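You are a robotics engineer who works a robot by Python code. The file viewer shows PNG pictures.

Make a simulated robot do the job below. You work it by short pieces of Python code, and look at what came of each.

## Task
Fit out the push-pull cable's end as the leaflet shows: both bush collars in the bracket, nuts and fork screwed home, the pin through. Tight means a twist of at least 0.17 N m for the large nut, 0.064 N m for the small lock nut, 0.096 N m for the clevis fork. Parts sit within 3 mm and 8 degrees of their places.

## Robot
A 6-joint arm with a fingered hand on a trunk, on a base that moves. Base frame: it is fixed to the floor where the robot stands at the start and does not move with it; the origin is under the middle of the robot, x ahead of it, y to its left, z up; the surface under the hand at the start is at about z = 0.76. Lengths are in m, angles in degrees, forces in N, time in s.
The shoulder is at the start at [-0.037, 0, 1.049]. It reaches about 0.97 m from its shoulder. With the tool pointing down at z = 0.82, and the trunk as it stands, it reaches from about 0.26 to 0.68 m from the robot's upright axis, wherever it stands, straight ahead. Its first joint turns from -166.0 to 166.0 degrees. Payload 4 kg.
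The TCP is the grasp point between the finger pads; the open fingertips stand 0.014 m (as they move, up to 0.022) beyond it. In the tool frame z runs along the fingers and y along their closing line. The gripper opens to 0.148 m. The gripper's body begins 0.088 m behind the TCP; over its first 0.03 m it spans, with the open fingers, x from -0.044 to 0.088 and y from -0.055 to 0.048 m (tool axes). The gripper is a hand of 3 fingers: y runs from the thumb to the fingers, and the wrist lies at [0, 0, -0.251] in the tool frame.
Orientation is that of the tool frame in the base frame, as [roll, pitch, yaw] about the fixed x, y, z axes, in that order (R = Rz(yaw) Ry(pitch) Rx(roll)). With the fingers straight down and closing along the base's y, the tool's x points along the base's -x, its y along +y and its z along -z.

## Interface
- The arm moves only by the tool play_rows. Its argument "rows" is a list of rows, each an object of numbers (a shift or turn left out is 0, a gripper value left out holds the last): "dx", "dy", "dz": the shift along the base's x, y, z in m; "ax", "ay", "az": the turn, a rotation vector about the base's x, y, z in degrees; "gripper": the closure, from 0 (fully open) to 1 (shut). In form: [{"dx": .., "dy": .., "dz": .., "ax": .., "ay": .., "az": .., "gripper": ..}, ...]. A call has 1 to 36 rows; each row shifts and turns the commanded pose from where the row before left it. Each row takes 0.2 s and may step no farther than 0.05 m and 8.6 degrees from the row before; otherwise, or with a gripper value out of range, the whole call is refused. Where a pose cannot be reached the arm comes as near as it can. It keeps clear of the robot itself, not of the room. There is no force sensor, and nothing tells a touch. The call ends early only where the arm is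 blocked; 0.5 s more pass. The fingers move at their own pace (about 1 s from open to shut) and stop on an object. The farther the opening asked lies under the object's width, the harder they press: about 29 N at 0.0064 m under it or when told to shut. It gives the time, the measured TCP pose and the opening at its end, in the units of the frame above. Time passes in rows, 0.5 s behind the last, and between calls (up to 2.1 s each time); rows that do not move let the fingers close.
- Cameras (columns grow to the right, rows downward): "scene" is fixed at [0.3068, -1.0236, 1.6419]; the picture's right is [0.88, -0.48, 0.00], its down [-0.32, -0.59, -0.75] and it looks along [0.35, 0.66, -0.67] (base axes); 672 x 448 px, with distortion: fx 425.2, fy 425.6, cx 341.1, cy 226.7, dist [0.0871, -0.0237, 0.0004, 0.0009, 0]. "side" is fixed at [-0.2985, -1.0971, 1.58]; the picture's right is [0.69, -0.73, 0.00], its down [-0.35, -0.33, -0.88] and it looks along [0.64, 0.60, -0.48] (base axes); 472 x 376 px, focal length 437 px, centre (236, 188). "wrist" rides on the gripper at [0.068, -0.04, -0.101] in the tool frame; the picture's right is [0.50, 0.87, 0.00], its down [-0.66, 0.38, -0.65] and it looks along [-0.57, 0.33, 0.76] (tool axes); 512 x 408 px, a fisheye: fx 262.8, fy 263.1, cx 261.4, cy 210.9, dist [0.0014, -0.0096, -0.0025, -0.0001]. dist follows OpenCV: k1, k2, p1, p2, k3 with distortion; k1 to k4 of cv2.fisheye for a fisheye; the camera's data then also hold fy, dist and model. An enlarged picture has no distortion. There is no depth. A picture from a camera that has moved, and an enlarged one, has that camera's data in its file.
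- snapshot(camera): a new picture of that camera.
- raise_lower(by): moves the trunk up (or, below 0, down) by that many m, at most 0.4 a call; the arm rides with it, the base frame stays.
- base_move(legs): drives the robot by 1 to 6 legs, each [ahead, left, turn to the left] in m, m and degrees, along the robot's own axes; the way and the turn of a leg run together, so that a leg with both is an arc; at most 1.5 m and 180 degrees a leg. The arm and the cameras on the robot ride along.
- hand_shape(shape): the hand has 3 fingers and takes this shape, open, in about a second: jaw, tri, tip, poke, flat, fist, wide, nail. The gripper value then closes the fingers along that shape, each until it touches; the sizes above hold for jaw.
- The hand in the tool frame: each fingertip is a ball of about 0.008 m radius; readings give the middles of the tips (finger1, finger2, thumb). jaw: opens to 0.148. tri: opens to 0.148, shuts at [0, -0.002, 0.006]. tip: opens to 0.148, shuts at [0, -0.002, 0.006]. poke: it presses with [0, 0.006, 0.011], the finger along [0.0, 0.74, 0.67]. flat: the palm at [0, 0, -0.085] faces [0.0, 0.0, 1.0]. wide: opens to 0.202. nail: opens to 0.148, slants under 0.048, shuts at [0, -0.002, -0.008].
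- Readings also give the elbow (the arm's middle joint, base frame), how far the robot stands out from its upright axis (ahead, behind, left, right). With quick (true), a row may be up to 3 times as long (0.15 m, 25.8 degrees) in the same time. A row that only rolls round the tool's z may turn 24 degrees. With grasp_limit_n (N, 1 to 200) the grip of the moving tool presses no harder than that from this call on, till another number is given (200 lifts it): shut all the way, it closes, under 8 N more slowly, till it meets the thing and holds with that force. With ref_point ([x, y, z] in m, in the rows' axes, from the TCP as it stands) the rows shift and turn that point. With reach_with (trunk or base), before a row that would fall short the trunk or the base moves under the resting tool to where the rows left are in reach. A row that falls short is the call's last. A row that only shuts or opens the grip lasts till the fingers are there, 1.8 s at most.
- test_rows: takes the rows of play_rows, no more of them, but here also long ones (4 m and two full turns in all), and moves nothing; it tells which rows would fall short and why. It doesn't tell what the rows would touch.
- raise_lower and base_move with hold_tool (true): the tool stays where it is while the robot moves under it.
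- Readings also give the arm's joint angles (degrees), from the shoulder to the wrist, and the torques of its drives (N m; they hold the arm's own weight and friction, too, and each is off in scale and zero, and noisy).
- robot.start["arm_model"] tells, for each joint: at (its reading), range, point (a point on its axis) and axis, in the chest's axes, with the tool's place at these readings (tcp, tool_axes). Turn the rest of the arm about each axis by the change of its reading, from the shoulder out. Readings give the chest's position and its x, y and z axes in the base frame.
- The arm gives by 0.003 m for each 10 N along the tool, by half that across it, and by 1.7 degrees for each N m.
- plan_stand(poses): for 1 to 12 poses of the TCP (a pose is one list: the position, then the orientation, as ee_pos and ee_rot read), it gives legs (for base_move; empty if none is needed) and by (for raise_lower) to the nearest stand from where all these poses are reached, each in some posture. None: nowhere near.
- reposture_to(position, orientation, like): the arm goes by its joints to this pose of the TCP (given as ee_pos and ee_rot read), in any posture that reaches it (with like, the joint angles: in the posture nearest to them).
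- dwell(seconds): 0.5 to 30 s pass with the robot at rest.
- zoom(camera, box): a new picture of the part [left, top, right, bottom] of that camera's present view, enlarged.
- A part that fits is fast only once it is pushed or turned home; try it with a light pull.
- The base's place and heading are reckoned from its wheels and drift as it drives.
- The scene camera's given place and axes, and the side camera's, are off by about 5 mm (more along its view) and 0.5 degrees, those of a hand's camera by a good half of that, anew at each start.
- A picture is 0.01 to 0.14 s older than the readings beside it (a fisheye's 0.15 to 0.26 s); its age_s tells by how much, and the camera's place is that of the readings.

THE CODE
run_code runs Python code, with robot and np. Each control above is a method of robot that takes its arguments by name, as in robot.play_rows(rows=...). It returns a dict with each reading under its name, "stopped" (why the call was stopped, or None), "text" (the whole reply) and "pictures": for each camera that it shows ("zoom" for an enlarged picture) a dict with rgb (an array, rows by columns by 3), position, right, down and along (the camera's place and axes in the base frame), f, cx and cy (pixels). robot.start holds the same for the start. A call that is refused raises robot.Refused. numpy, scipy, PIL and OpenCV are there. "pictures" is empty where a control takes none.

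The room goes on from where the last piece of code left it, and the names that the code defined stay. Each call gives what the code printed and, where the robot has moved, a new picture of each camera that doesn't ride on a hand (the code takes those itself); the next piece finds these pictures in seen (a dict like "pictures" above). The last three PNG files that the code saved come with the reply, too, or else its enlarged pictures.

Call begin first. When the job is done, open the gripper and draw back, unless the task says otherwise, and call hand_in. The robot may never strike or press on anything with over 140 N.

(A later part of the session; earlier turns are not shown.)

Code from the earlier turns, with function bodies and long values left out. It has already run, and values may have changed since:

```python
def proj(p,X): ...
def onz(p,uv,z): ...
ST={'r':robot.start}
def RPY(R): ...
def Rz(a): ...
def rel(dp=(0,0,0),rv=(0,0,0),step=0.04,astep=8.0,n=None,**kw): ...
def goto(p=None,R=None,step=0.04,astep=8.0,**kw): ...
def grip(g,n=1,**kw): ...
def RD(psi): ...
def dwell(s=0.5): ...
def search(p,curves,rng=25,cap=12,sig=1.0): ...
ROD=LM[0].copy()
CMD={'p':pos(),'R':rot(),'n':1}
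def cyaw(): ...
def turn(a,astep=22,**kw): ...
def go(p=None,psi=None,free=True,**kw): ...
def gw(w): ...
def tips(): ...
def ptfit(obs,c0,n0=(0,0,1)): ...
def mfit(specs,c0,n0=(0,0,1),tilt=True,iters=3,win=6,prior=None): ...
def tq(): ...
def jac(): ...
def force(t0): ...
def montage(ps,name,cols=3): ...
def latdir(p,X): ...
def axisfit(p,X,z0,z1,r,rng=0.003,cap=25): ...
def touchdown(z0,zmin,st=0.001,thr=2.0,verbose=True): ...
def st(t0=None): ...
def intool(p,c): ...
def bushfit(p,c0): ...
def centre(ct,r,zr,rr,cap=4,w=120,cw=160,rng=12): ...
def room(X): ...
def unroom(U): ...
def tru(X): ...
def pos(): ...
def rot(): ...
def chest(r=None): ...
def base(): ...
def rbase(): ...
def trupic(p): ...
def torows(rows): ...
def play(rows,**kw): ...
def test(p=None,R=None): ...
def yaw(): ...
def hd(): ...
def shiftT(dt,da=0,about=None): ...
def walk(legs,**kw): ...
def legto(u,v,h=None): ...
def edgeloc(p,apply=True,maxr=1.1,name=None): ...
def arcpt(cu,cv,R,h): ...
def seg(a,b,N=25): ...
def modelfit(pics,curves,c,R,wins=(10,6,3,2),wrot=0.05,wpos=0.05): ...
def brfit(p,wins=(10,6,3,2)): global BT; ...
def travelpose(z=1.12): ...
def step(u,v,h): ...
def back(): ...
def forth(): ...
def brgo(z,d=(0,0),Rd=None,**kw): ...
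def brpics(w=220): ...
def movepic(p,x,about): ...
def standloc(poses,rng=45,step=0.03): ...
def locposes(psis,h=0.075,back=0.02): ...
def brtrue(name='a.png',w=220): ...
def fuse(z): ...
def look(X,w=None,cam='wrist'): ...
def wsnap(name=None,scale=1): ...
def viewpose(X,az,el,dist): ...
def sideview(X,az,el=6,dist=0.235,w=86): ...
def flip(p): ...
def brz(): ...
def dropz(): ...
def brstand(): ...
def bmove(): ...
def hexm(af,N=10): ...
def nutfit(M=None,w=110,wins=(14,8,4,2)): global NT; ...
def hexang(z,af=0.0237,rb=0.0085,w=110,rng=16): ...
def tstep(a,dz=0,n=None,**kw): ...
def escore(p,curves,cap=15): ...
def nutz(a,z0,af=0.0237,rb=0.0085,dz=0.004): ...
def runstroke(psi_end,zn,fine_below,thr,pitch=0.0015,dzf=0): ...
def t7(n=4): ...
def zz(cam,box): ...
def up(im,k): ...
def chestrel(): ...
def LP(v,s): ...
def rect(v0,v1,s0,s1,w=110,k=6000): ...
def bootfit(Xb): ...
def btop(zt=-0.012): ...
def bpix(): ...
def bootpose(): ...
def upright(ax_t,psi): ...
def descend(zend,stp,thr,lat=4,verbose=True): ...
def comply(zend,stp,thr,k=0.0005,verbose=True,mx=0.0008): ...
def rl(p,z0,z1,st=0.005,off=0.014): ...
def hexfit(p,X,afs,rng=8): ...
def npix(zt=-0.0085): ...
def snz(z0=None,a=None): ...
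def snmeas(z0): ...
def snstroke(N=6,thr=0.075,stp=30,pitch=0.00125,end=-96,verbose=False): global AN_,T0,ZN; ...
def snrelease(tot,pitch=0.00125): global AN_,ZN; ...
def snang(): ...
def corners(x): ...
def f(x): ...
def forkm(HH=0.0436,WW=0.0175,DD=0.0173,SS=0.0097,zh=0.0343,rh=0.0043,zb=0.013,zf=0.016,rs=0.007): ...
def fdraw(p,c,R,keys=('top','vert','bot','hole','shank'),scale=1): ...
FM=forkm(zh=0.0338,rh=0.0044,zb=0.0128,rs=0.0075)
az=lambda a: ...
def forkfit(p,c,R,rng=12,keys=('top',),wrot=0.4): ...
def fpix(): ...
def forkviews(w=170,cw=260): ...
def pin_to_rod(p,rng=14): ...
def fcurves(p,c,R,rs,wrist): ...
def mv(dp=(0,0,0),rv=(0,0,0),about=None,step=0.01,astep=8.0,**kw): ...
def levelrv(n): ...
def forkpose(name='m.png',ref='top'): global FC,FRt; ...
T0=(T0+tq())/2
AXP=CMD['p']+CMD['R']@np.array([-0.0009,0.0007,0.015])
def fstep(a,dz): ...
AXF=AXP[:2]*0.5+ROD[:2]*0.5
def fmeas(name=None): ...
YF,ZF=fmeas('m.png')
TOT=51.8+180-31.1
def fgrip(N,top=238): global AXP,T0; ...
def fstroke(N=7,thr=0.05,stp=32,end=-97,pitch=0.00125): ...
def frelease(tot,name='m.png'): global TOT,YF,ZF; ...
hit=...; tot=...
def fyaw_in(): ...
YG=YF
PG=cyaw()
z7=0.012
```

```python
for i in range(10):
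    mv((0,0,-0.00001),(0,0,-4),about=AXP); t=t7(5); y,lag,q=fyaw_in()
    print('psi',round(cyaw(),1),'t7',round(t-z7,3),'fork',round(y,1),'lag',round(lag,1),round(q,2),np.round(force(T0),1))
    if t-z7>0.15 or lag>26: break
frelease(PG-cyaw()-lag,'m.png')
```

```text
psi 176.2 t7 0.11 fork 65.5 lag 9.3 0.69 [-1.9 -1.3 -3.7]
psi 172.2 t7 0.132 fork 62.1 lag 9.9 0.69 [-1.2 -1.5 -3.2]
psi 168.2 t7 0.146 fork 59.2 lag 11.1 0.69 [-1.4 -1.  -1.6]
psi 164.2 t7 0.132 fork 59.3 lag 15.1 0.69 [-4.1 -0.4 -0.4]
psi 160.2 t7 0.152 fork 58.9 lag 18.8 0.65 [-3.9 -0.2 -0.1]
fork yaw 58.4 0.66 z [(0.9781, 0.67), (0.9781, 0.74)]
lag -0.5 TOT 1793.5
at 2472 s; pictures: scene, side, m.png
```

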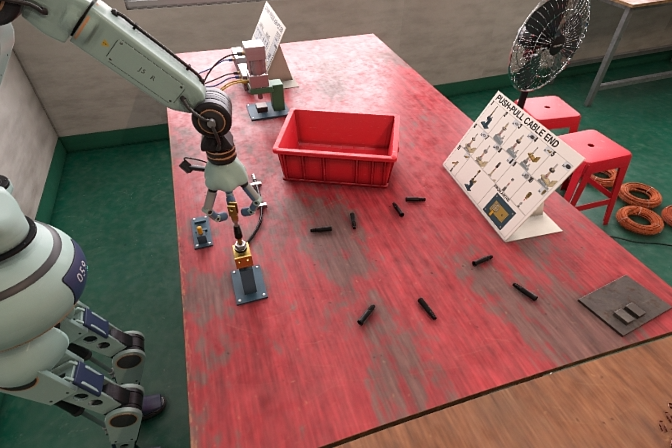

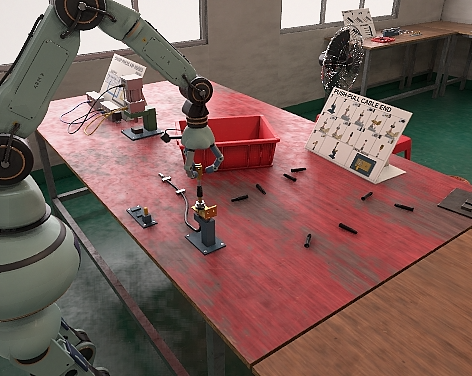

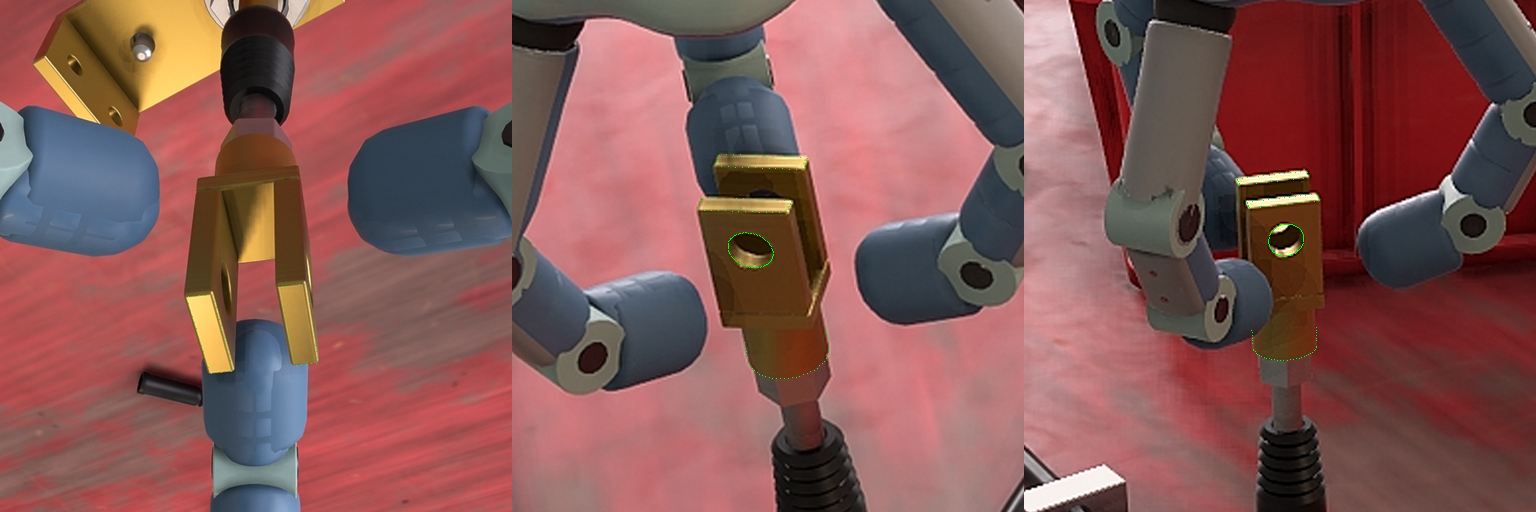

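```python
def funscrew(N=8,maxa=999,stp=32,end=238,pitch=0.00125,first=False):
    fgrip(N,top=-38); ts=[]; tot=0
    while True:
        a=min(8 if (first and tot<40) else stp,end-cyaw(),maxa-tot)
        if a<4: break
        mv((0,0,pitch*a/360),(0,0,a),about=AXP,astep=8); dwell(); tot+=a
        t=tq()[6]; F=force(T0); ts.append((round(float(t),2),round(float(F[2]),1),round(float(np.hypot(*F[:2])),1)))
        if t<-0.25 or np.linalg.norm(F)>12: break
    print(ts); return tot
tot=funscrew(N=15,first=True); frelease(-tot+8,'m.png')
p=look(np.r_[ROD[:2],0.975],cam='side',w=24); montage([p,look(np.r_[ROD[:2],0.975],cam='scene',w=36)],'a.png',2)
```

```text
grip 0.0197 [-0.8  1.3  1.5] psi -61.6
[(-0.07, 1.4, 1.0), (-0.11, 1.7, 4.9), (-0.07, 4.2, 7.8), (0.0, 5.9, 9.1), (0.03, 6.8, 9.0), (0.02, 4.7, 7.5), (0.01, 0.8, 4.7), (0.02, -1.8, 5.3), (0.01, -1.0, 3.9), (0.01, -3.6, 6.2), (0.01, -3.3, 8.5), (0.02, 0.8, 7.9), (0.02, 1.3, 8.7)]
fork yaw 167.5 0.95 z [(0.9793, 0.81), (0.9792, 0.79)]
lag 1.1 TOT 1504.4
at 2501 s; pictures: scene, side, m.png, a.png
```

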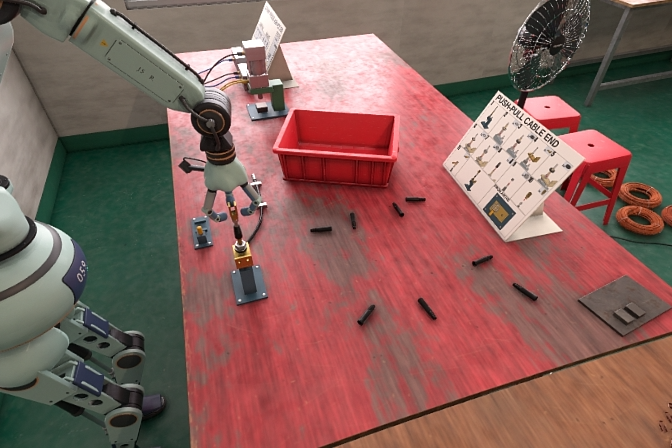

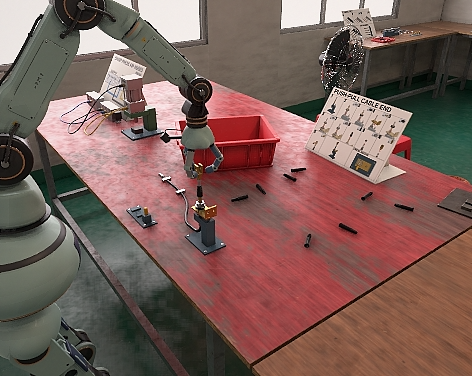

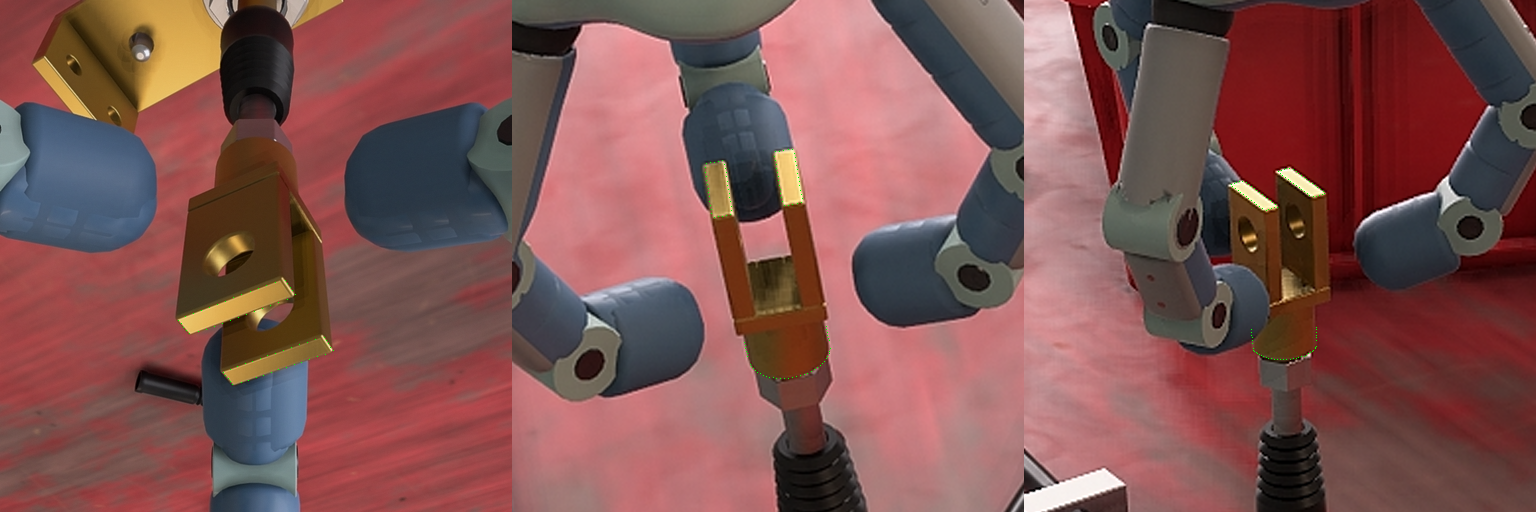

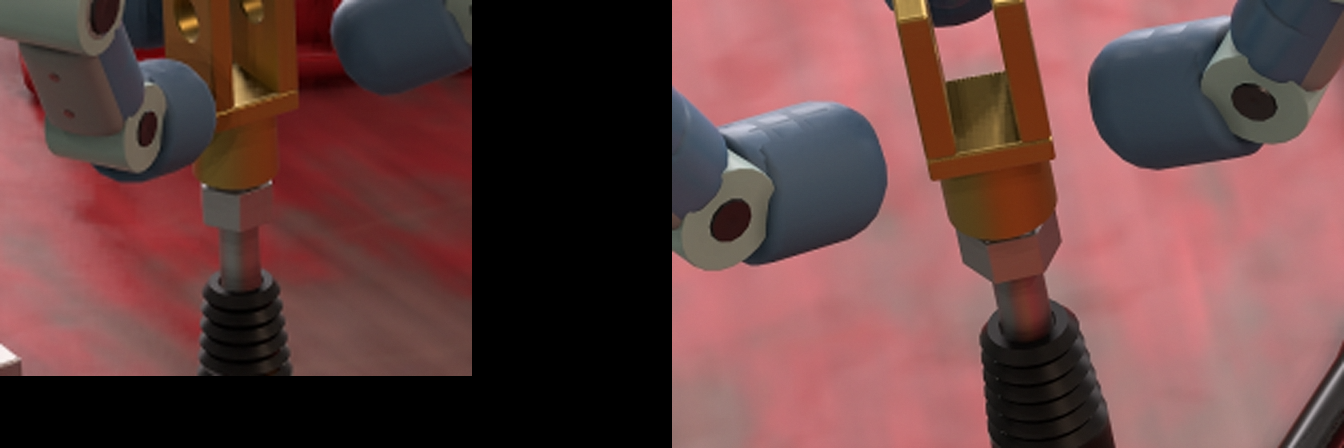

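```python
for k in range(5):
    if TOT<260: break
    tot=funscrew(N=7,maxa=TOT-205); frelease(-tot+3,'m.png')
print(TOT,YF,ZF)
```

```text
grip 0.018 [ 0.7 -1.6 -1.5] psi -72.5
[(0.03, 0.3, 0.6), (0.05, -0.6, 3.5), (0.05, -0.5, 0.8), (0.04, -1.3, 4.2), (0.06, 1.9, 2.9), (0.02, -0.6, 5.0), (0.04, 1.9, 3.1), (0.01, 0.1, 2.1), (0.01, 2.5, 1.8), (0.01, 2.8, 1.4)]
fork yaw 116.7 0.93 z [(0.9802, 0.78), (0.9802, 0.81)]
lag 1.7 TOT 1195.2
grip 0.0183 [-0.9  0.   1.3] psi -63.3
[(0.05, 0.5, 0.2), (0.03, -0.1, 0.8), (0.06, -0.5, 0.8), (0.0, 2.1, 5.5), (0.02, 1.9, 6.5), (0.01, 4.4, 6.2), (0.0, 4.4, 3.4), (0.0, 4.4, 3.8), (0.02, 4.5, 3.4), (0.02, 2.7, 0.7)]
fork yaw 56.0 0.73 z [(0.9812, 0.73), (0.9811, 0.78)]
lag 1.0 TOT 895.9
grip 0.0199 [-1.3  0.   1.1] psi -64.0
[(0.05, 0.2, 0.5), (0.04, -0.2, 0.4), (0.06, -0.0, 0.3), (0.05, -2.8, 2.5), (0.03, -0.7, 0.4), (0.03, 0.5, 0.3), (0.02, 1.2, 4.8), (0.01, 1.1, 4.6), (0.01, 1.6, 5.2), (0.0, 4.6, 3.7)]
fork yaw 178.2 0.97 z [(0.9825, 0.92), (0.9823, 0.77)]
lag 3.2 TOT 593.6
grip 0.0184 [-0.5 -0.5  0.5] psi -61.8
[(0.05, -1.2, 1.7), (0.02, 0.0, 1.5), (0.05, -0.9, 1.3), (0.0, -2.4, 3.7), (0.04, -0.1, 0.8), (0.03, -0.9, 5.1), (0.01, 3.8, 3.6), (0.01, 0.9, 4.9), (0.0, 2.8, 0.6), (0.0, 2.0, 0.8)]
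fork yaw 117.5 0.97 z [(0.9834, 0.77), (0.9833, 0.76)]
lag 2.5 TOT 294.4
grip 0.0193 [-0.4 -0.4  0.1] psi -62.5
[(0.04, -0.3, 0.9), (0.0, 1.3, 0.9), (0.04, -0.7, 0.2)]
fork yaw 23.9 0.96 z [(0.9837, 0.91), (0.9835, 0.76)]
lag 0.0 TOT 208.0
207.96382199168906 23.879422187773024 0.9836
at 2624 s; pictures: scene, side, m.png
```

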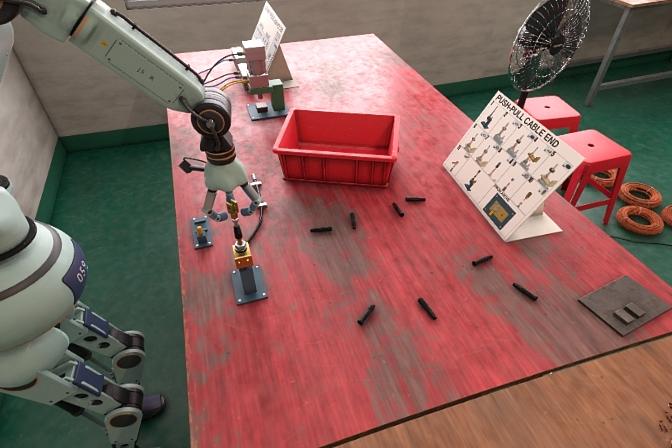

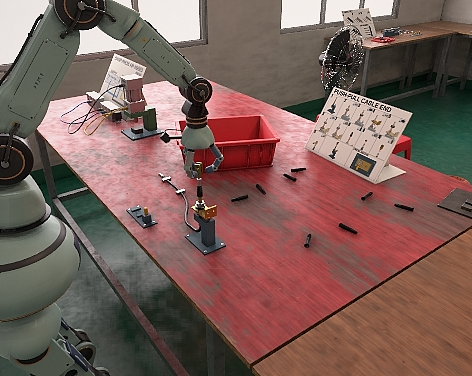

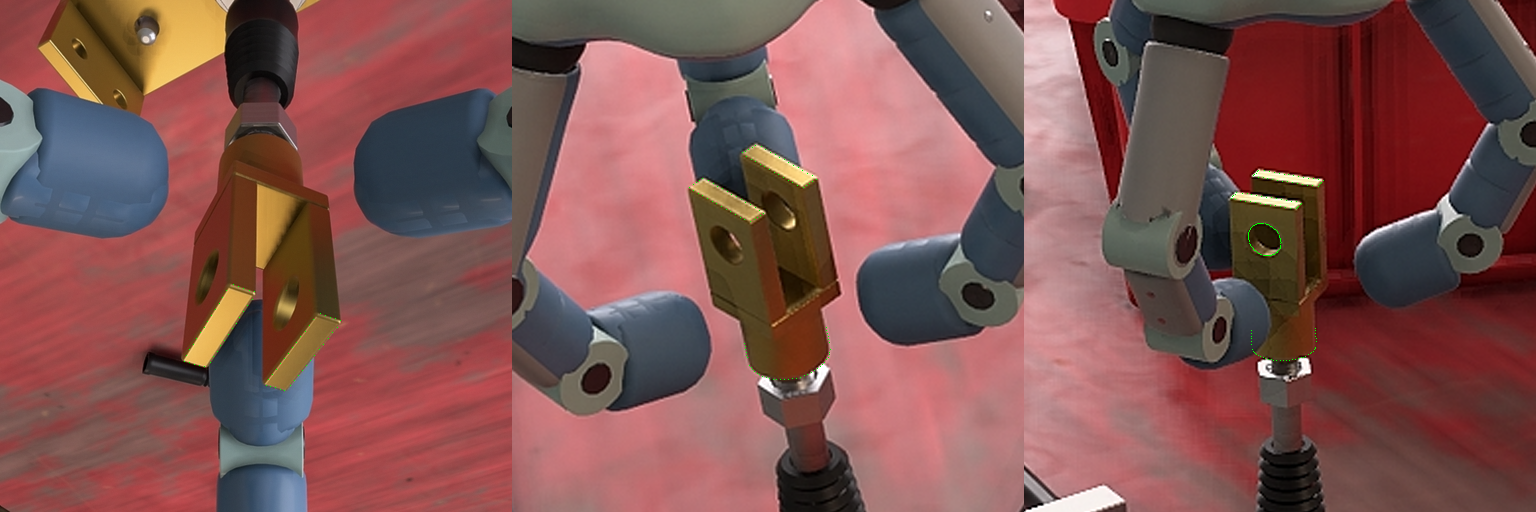

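```python
fgrip(7,top=-60); P0=cyaw(); Y0=YF
FRt=CMD['R'].T@Rz(YF); FC=CMD['R'].T@(np.r_[AXF,ZF]-CMD['p']); print(FC)
def ustep(a,dz):
    mv((0,0,dz),(0,0,a),about=AXP,astep=8); dwell(); F=force(T0); print('psi',round(cyaw(),1),'z',round(CMD['p'][2],4),'t7',tq()[6],np.round(F,1),ST['r']['grip_width']); return F
for i in range(5): ustep(40,0.00014)
ustep(6,0.0008)
c,R_f=forkpose('a.png',ref='shaft')
for i in range(5):
    F=ustep(12,0.0004); c,R_f=forkpose('m.png',ref='shaft')
    if c[2]>ROD[2]+0.0015 or F[2]<-5 or tq()[6]<-0.06: break
```

```text
grip 0.0186 [ 0.1  1.8 -0.4] psi -96.1
[-0.0011  0.0007  0.0145]
psi -56.1 z 0.9982 t7 0.01 [1.5 4.1 0.3] 0.0185
psi -16.1 z 0.9983 t7 0.07 [-2.5  1.8  3.3] 0.0188
psi 23.9 z 0.9985 t7 0.05 [-0.8  0.2  1.6] 0.0188
psi 63.9 z 0.9986 t7 0.04 [ 0.1 -0.8 -0.8] 0.0188
psi 103.9 z 0.9988 t7 0.05 [ 0.6 -0.4  0.2] 0.0185
psi 109.9 z 0.9996 t7 0.03 [ 0.5 -0.5 -0.3] 0.0187
bottom [0.06 0.48 0.32] axis [ 0.  -0.1] yaw 46.3 0.69 tool [-0.4  1.  13.1]
psi 121.9 z 1.0 t7 0.06 [ 0.4 -0.7 -0.6] 0.018
bottom [-0.53 -0.14  1.12] axis [ 0.6 -1.5] yaw 60.5 0.63 tool [ 0.3  0.1 13.6]
psi 133.9 z 1.0004 t7 0.04 [ 2.   0.8 -1.5] 0.018
bottom [-1.37 -1.39  1.72] axis [ 2.3 -1.8] yaw 71.8 0.62 tool [-0.2 -0.5 13.3]
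at 2644 s; pictures: scene, side, a.png, m.png
```

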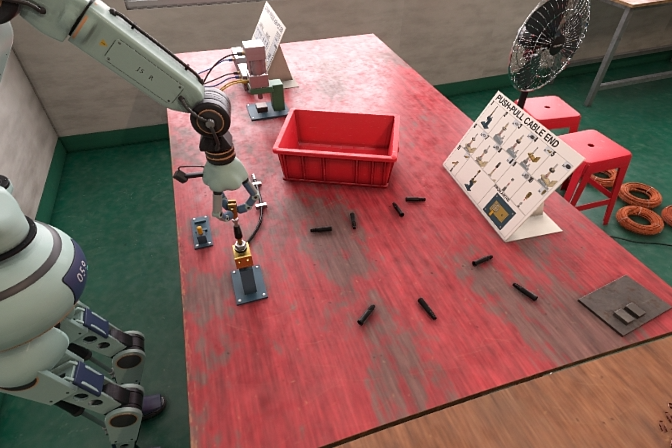

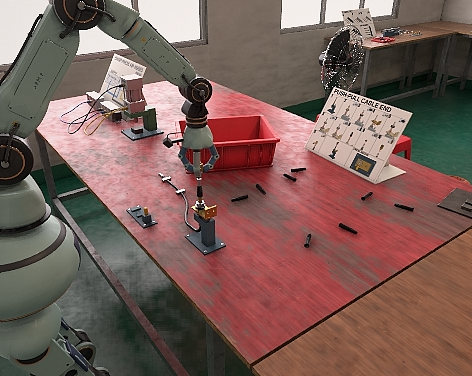

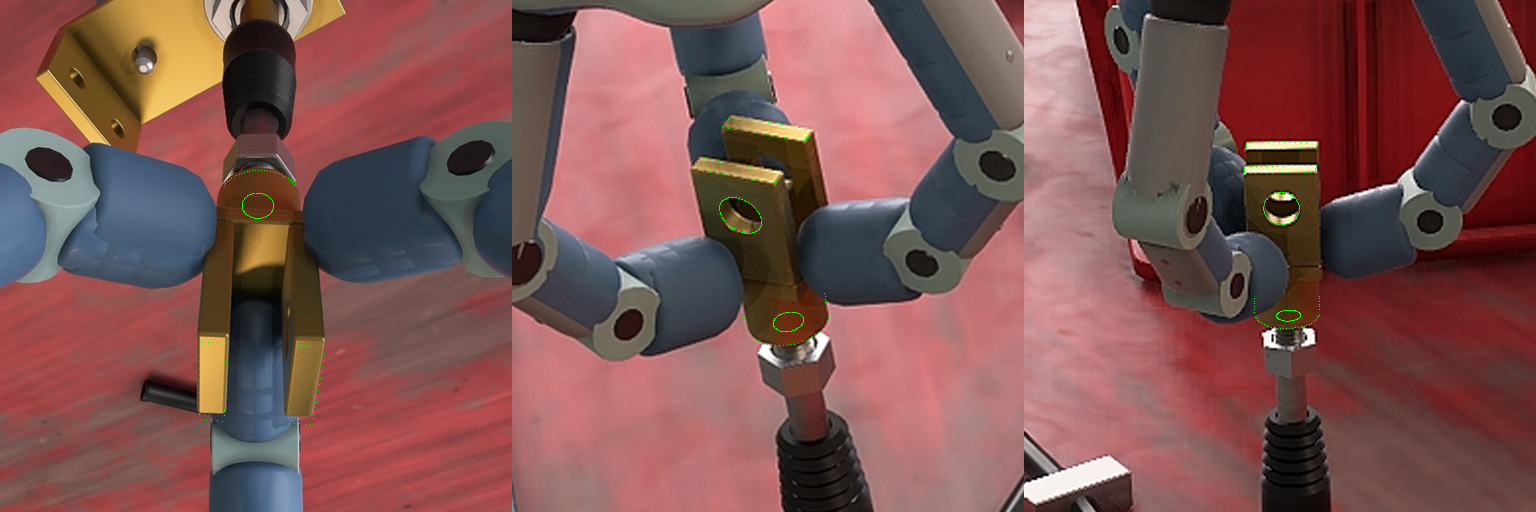

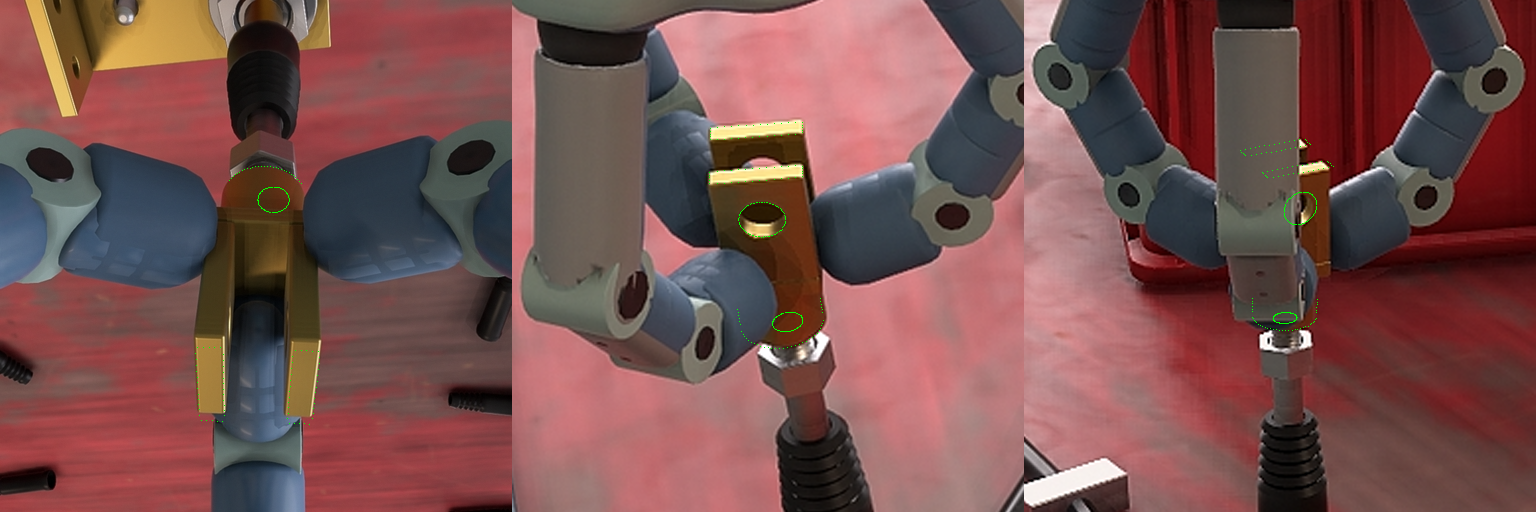

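```python
for i in range(6):
    F=ustep(15,0.0003)
    if F[2]<-5 or tq()[6]<-0.06: break
for i in range(3):
    rel((0,0,0.001)); dwell(); F=force(T0); print(round(CMD['p'][2],4),np.round(F,1))
    if F[2]<-4.5: break
c,R_f=forkpose('m.png',ref='shaft')
```

```text
psi 148.9 z 1.0007 t7 0.04 [ 1.5  0.2 -1.5] 0.018
psi 163.9 z 1.001 t7 0.06 [ 1.  -0.3 -1.1] 0.0186
psi 178.9 z 1.0013 t7 0.04 [ 0.8 -0.3 -1.6] 0.0186
psi 193.9 z 1.0016 t7 0.04 [ 1.4  0.1 -1.3] 0.0184
psi 208.9 z 1.0019 t7 0.06 [ 0.9  0.1 -1.3] 0.0184
psi 223.9 z 1.0022 t7 0.04 [ 0.1 -0.1 -0.6] 0.0184
1.0032 [ 0.3  0.2 -0.7]
1.0042 [ 0.3  0.1 -1. ]
1.0052 [ 0.2  0.  -0.4]
bottom [-0.58 -0.52  5.16] axis [1.8 2.1] yaw 160.9 0.69 tool [-0.3  0.7 15.2]
at 2655 s; pictures: scene, side, m.png
```

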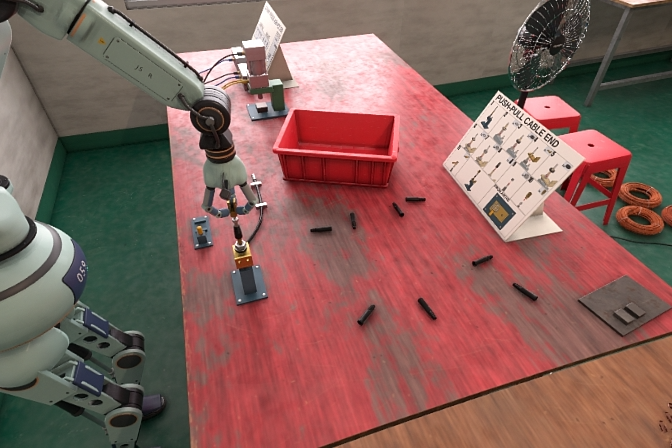

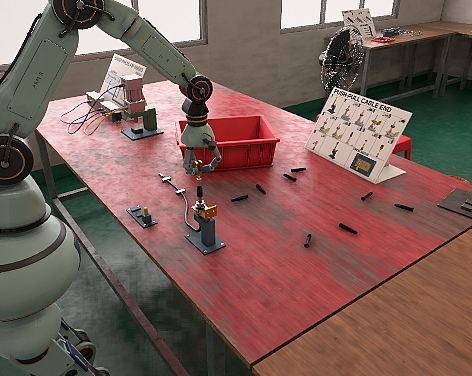

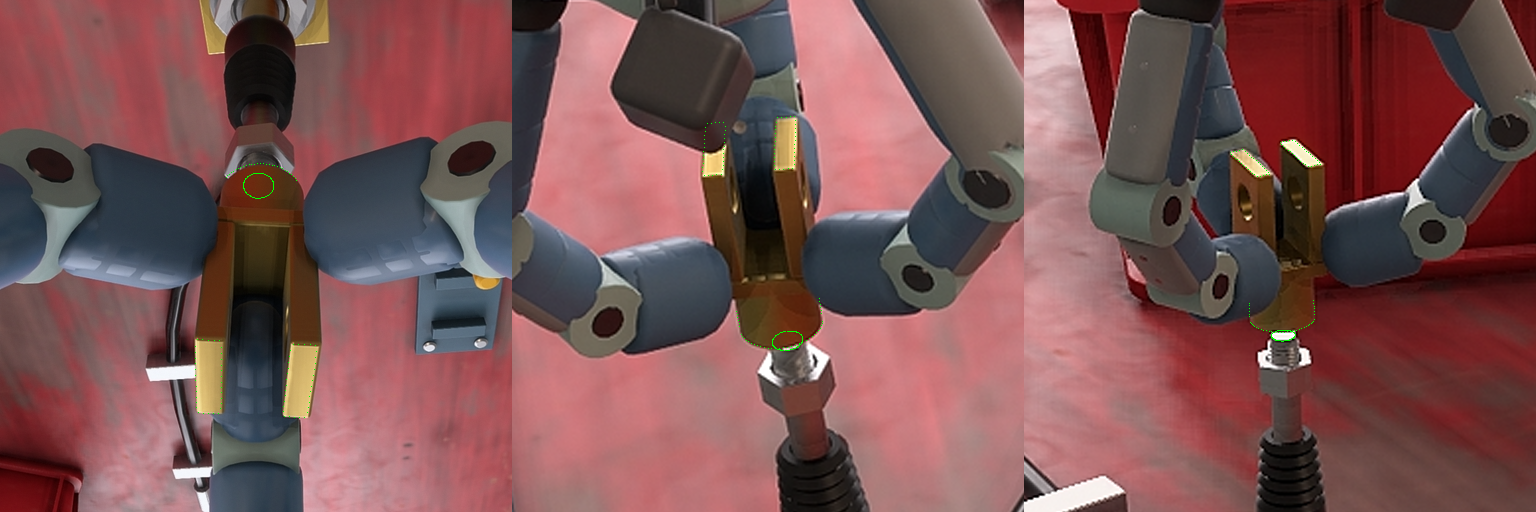

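```python
t,R=pos(),rot(); FC=np.array([-0.0004,0.0007,0.0150]); FRt=R.T@R_f
mv((0,0,0.001),(0,0,110-cyaw()),about=AXP); dwell()
c,R_f=forkpose('a.png',ref='shaft')
mv(np.r_[(ROD-c)[:2],0],levelrv(R_f[:,2]),about=c); dwell()
c,R_f=forkpose('a.png',ref='shaft')
FRt=rot().T@R_f
AXP=CMD['p']+(c-pos())*0.5+0.5*CMD['R']@FC; print(np.round((AXP-ROD)*1000,2))
y=RPY(R_f)[2]%180
mv(np.r_[(ROD-c)[:2]*0.6,-0.002],(0,0,163-y),about=AXP); dwell()
c,R_f=forkpose('m.png',ref='shaft'); print(cyaw(),ST['r']['joint angles'])
```

```text
bottom [0.03 0.81 6.62] axis [ 1.1 -1.9] yaw 46.9 0.72 tool [ 0.2  0.8 13.6]
bottom [-0.2   1.05  7.06] axis [-0.1 -0.2] yaw 47.6 0.76 tool [ 0.1  1.6 14.5]
[ 0.4  -0.16  7.77]
bottom [ 0.02 -0.77  4.82] axis [0.3 0.2] yaw 161.8 0.79 tool [ 0.   0.3 13.8]
225.39197322448248 [9.2, 24.1, 0.0, 106.9, 4.3, 44.1, -158.2]
at 2664 s; pictures: scene, side, a.png, m.png
```

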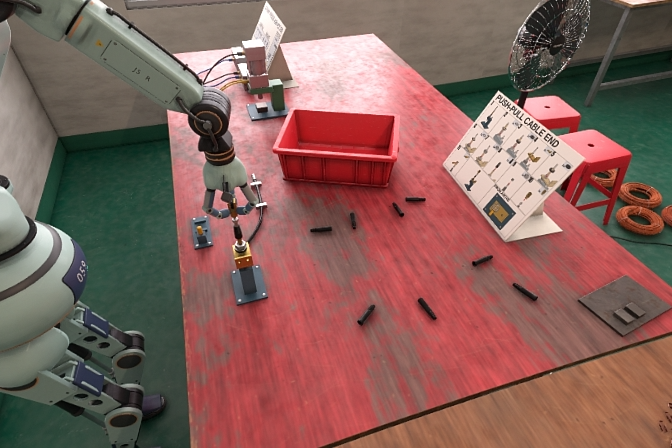

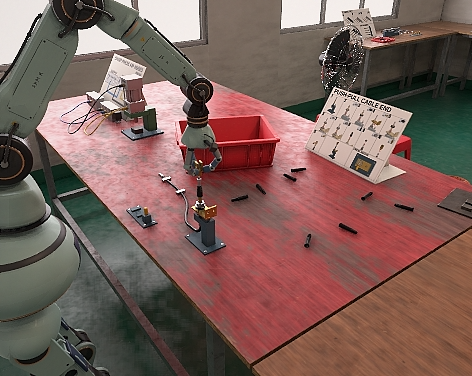

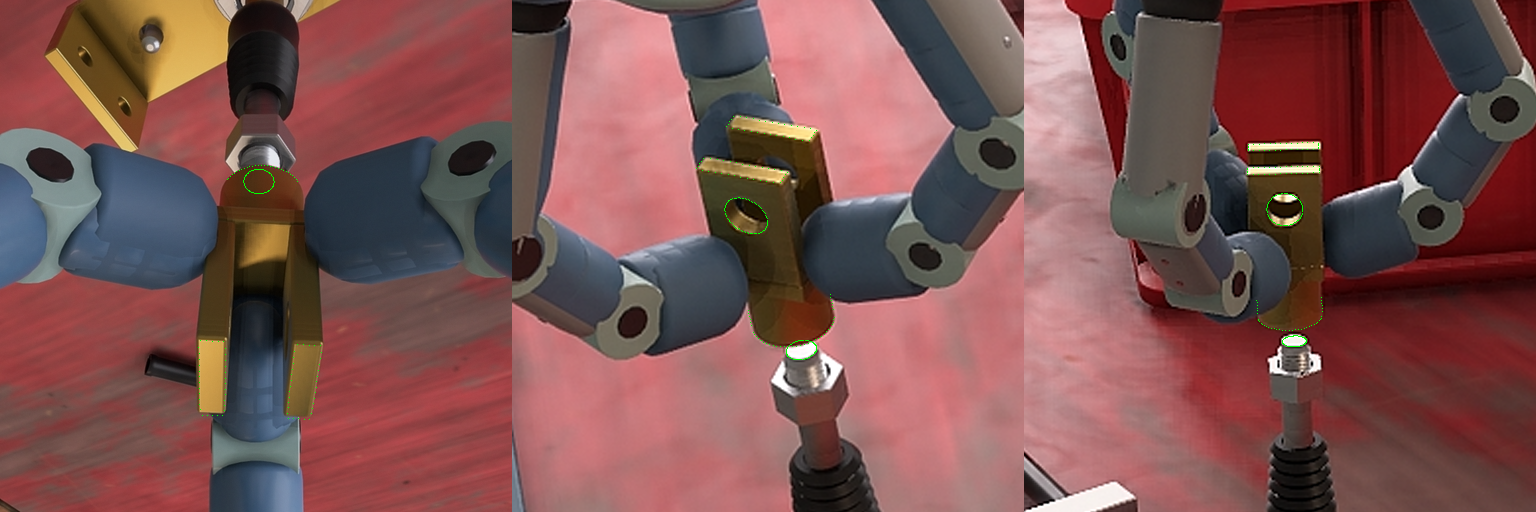

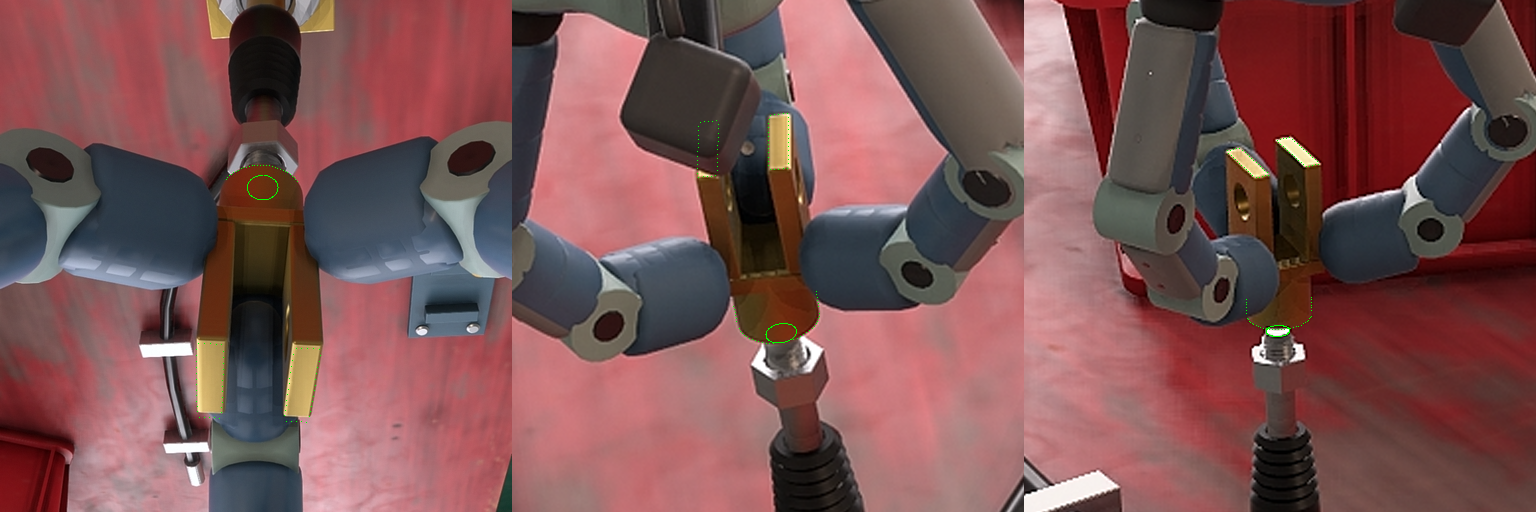

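```python
rel((0,0.0005,-0.001)); dwell(); T0=tq(); dwell(); T0=(T0+tq())/2
for i in range(8):
    rel((0,0,-0.001)); dwell(); F=force(T0); print(round(CMD['p'][2],4),np.round(F,1),end=' ')
    c,R_f=forkpose('a.png',ref='shaft')
    if F[2]>1.3: break
    e=(c-ROD)[:2]
    if c[2]>ROD[2]+0.0012 and np.linalg.norm(e)>0.0008: rel((-e[0]*0.6,-e[1]*0.6,0))
YS=RPY(R_f)[2]%180; PS=cyaw()
AXP=np.r_[AXF,0.984]
if F[2]>1.3:
    for i in range(8):
        F=fstep(-40,-0.00014)
        if abs(tq()[6])>0.08 or np.linalg.norm(F)>9: break
    for i in range(4):
        rel((0,0,0.001)); dwell(); F=force(T0); print(round(CMD['p'][2],4),np.round(F,1))
        if F[2]<-2.5: break
    NP=i+1
montage(forkviews(),'m.png',3)
```

```text
1.0021 [-0.   0.1 -0.2] bottom [ 0.07 -0.84  3.61] axis [0.5 0.3] yaw 161.9 0.75 tool [-0.1  1.  14.2]
1.0011 [-0.1 -0.  -0.5] bottom [ 0.17 -0.23  2.6 ] axis [1.3 0.1] yaw 162.5 0.8 tool [ 0.6  0.9 13.7]
1.0001 [0.3 2.4 0.1] bottom [-0.26  0.02  1.46] axis [ 1.  -1.7] yaw 163.1 0.79 tool [ 0.4  0.8 13.3]
0.9991 [-0.6  2.5  1.1] bottom [-0.05 -0.43  0.2 ] axis [-0.2 -0.8] yaw 163.1 0.73 tool [ 0.5  0.7 13. ]
0.9981 [0.5 0.9 1.1] bottom [ 0.01 -0.52  0.19] axis [-0.3 -0.8] yaw 162.9 0.73 tool [ 0.7  0.5 12.5]
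0.9971 [0.1 0.6 3.1] bottom [-0.11 -0.41 -0.15] axis [ 0.1 -0.9] yaw 163.6 0.6 tool [ 0.6  0.3 12.4]
psi 185.4 z 0.997 t7 0.04 [1.5 3.9 2.5] 0.0187
psi 145.4 z 0.9969 t7 0.0 [1.7 2.5 3.3] 0.0187
psi 105.4 z 0.9967 t7 0.02 [ 2.7 -1.7  0. ] 0.0188
psi 65.4 z 0.9966 t7 0.04 [ 1.3 -0.7  2.1] 0.0188
psi 25.4 z 0.9964 t7 0.02 [ 0.1 -4.   0.2] 0.0184
psi -14.6 z 0.9963 t7 -0.03 [ 0.9 -0.1  0.4] 0.0187
psi -54.6 z 0.9962 t7 0.01 [-0.6 -0.7  0.7] 0.0183
psi -94.6 z 0.996 t7 -0.04 [-1.3  3.2  2.2] 0.0184
0.997 [-0.5  1.  -0.4]
0.998 [-0.7  0.2 -1.5]
0.999 [-1.2  0.3 -3.1]
at 2689 s; pictures: scene, side, a.png, m.png
```

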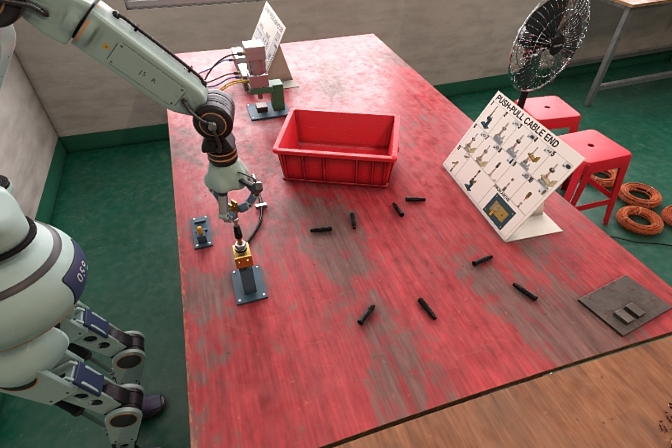

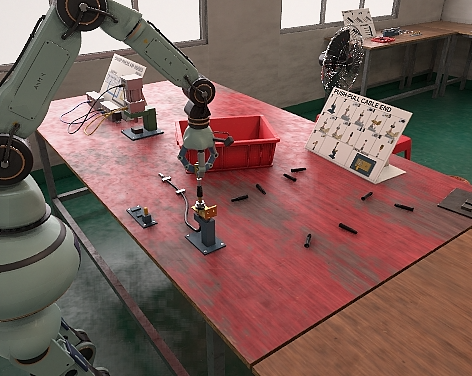

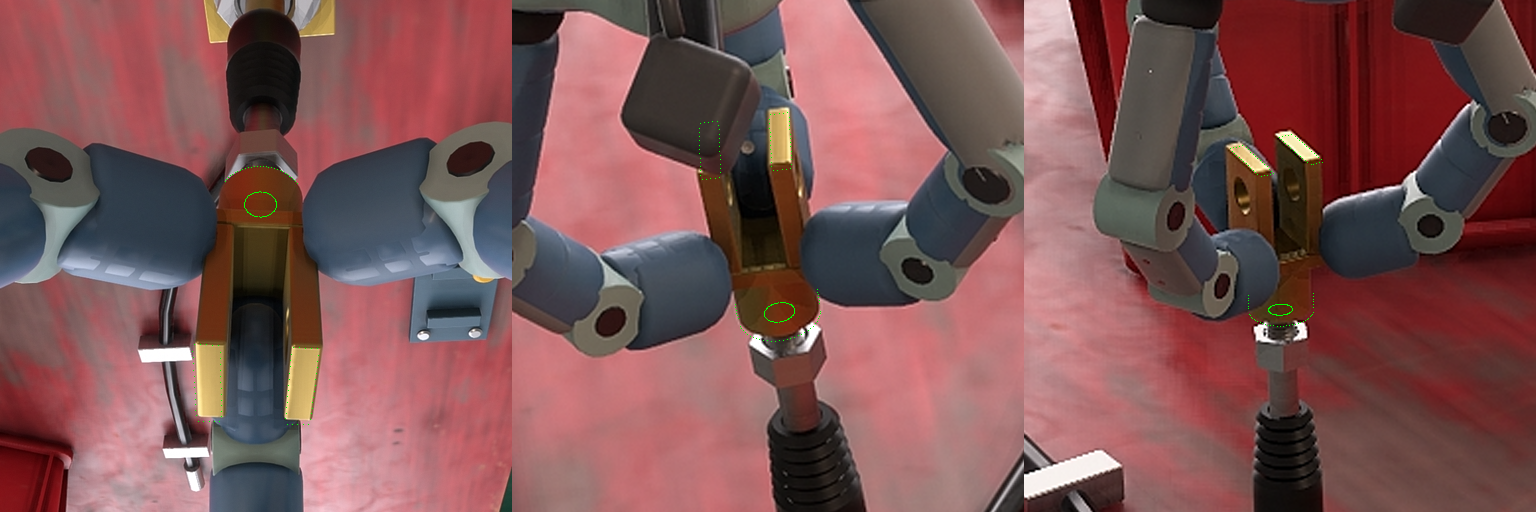

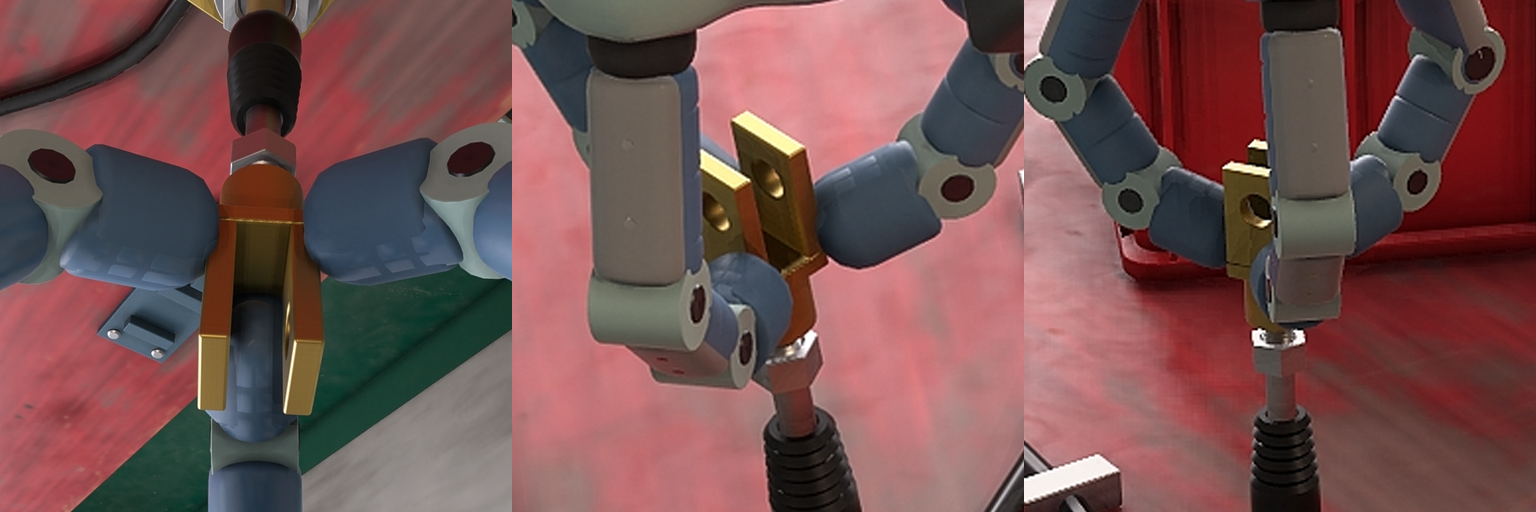

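```python
rel((0,0,-0.002)); dwell(); print(force(T0))
grip(gw(0.024),2); grip(gw(0.036),1)
goto(np.r_[AXF,0.998],RD(cyaw()),astep=2)
YF=163.0; ZF=0.9843; TOT=0
frelease(320,'a.png')
for k in range(6):
    if TOT>1480: break
    hit,tot=fstroke(thr=0.07)
    if hit: print('hit'); break
    frelease(tot)
print(TOT,YF,ZF)
```

```text
[-0.5174  1.0985 -0.3573]
fork yaw 20.9 0.99 z [(0.9834, 0.92), (0.9832, 0.74)]
lag -2.1 TOT 322.1
grip 0.0182 [-0.5  0.5 -0.4] psi 200.9
[(0.01, -1.2, 1.2), (-0.01, -0.1, 0.8), (0.01, -2.8, 0.8), (0.02, -1.7, 1.1), (0.0, -2.5, 0.2), (0.01, -2.0, 0.2), (-0.01, -3.1, 2.6), (-0.01, -3.9, 3.0), (0.01, -1.8, 0.5)]
fork yaw 94.7 0.72 z [(0.9822, 0.7), (0.9822, 0.7)]
lag 1.8 TOT 608.3
grip 0.0195 [-0.2  0.1  0.5] psi 214.7
[(-0.03, 0.2, 0.2), (0.03, -0.3, 2.8), (0.04, -1.3, 2.9), (-0.01, -1.0, 1.3), (-0.01, -1.4, 3.5), (0.04, -1.0, 3.5), (-0.01, -0.4, 0.7), (-0.01, -1.4, 0.1), (-0.01, -0.1, 0.3)]
fork yaw 166.0 0.96 z [(0.9813, 0.88), (0.9812, 0.8)]
lag -0.7 TOT 897.0
grip 0.0196 [ 1.5  1.  -0.6] psi 226.0
[(-0.02, 0.1, 0.7), (0.01, 1.2, 1.7), (0.04, 0.1, 4.3), (0.01, -2.2, 4.4), (0.02, -4.7, 5.0), (0.03, -4.2, 4.0), (-0.01, -0.6, 1.9), (-0.01, 0.2, 1.6), (0.0, -1.6, 1.4), (0.04, -1.2, 1.8)]
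fork yaw 28.5 0.91 z [(0.9802, 0.72), (0.98, 0.74)]
lag 2.5 TOT 1214.5
grip 0.0187 [ 1.  -0.4 -1.7] psi 208.5
[(0.01, -2.4, 3.5), (0.0, 0.3, 1.5), (0.04, -2.1, 0.5), (0.0, -1.7, 0.1), (0.01, -1.6, 0.6), (0.0, -0.7, 3.1), (0.02, -1.9, 4.2), (0.04, -4.0, 3.3), (-0.01, -1.6, 2.9)]
fork yaw 100.5 0.67 z [(0.9792, 0.68), (0.9792, 0.69)]
lag -0.0 TOT 1502.5
1502.5328464257077 100.46715357429228 0.9792
at 2807 s; pictures: scene, side, a.png, m.png
```

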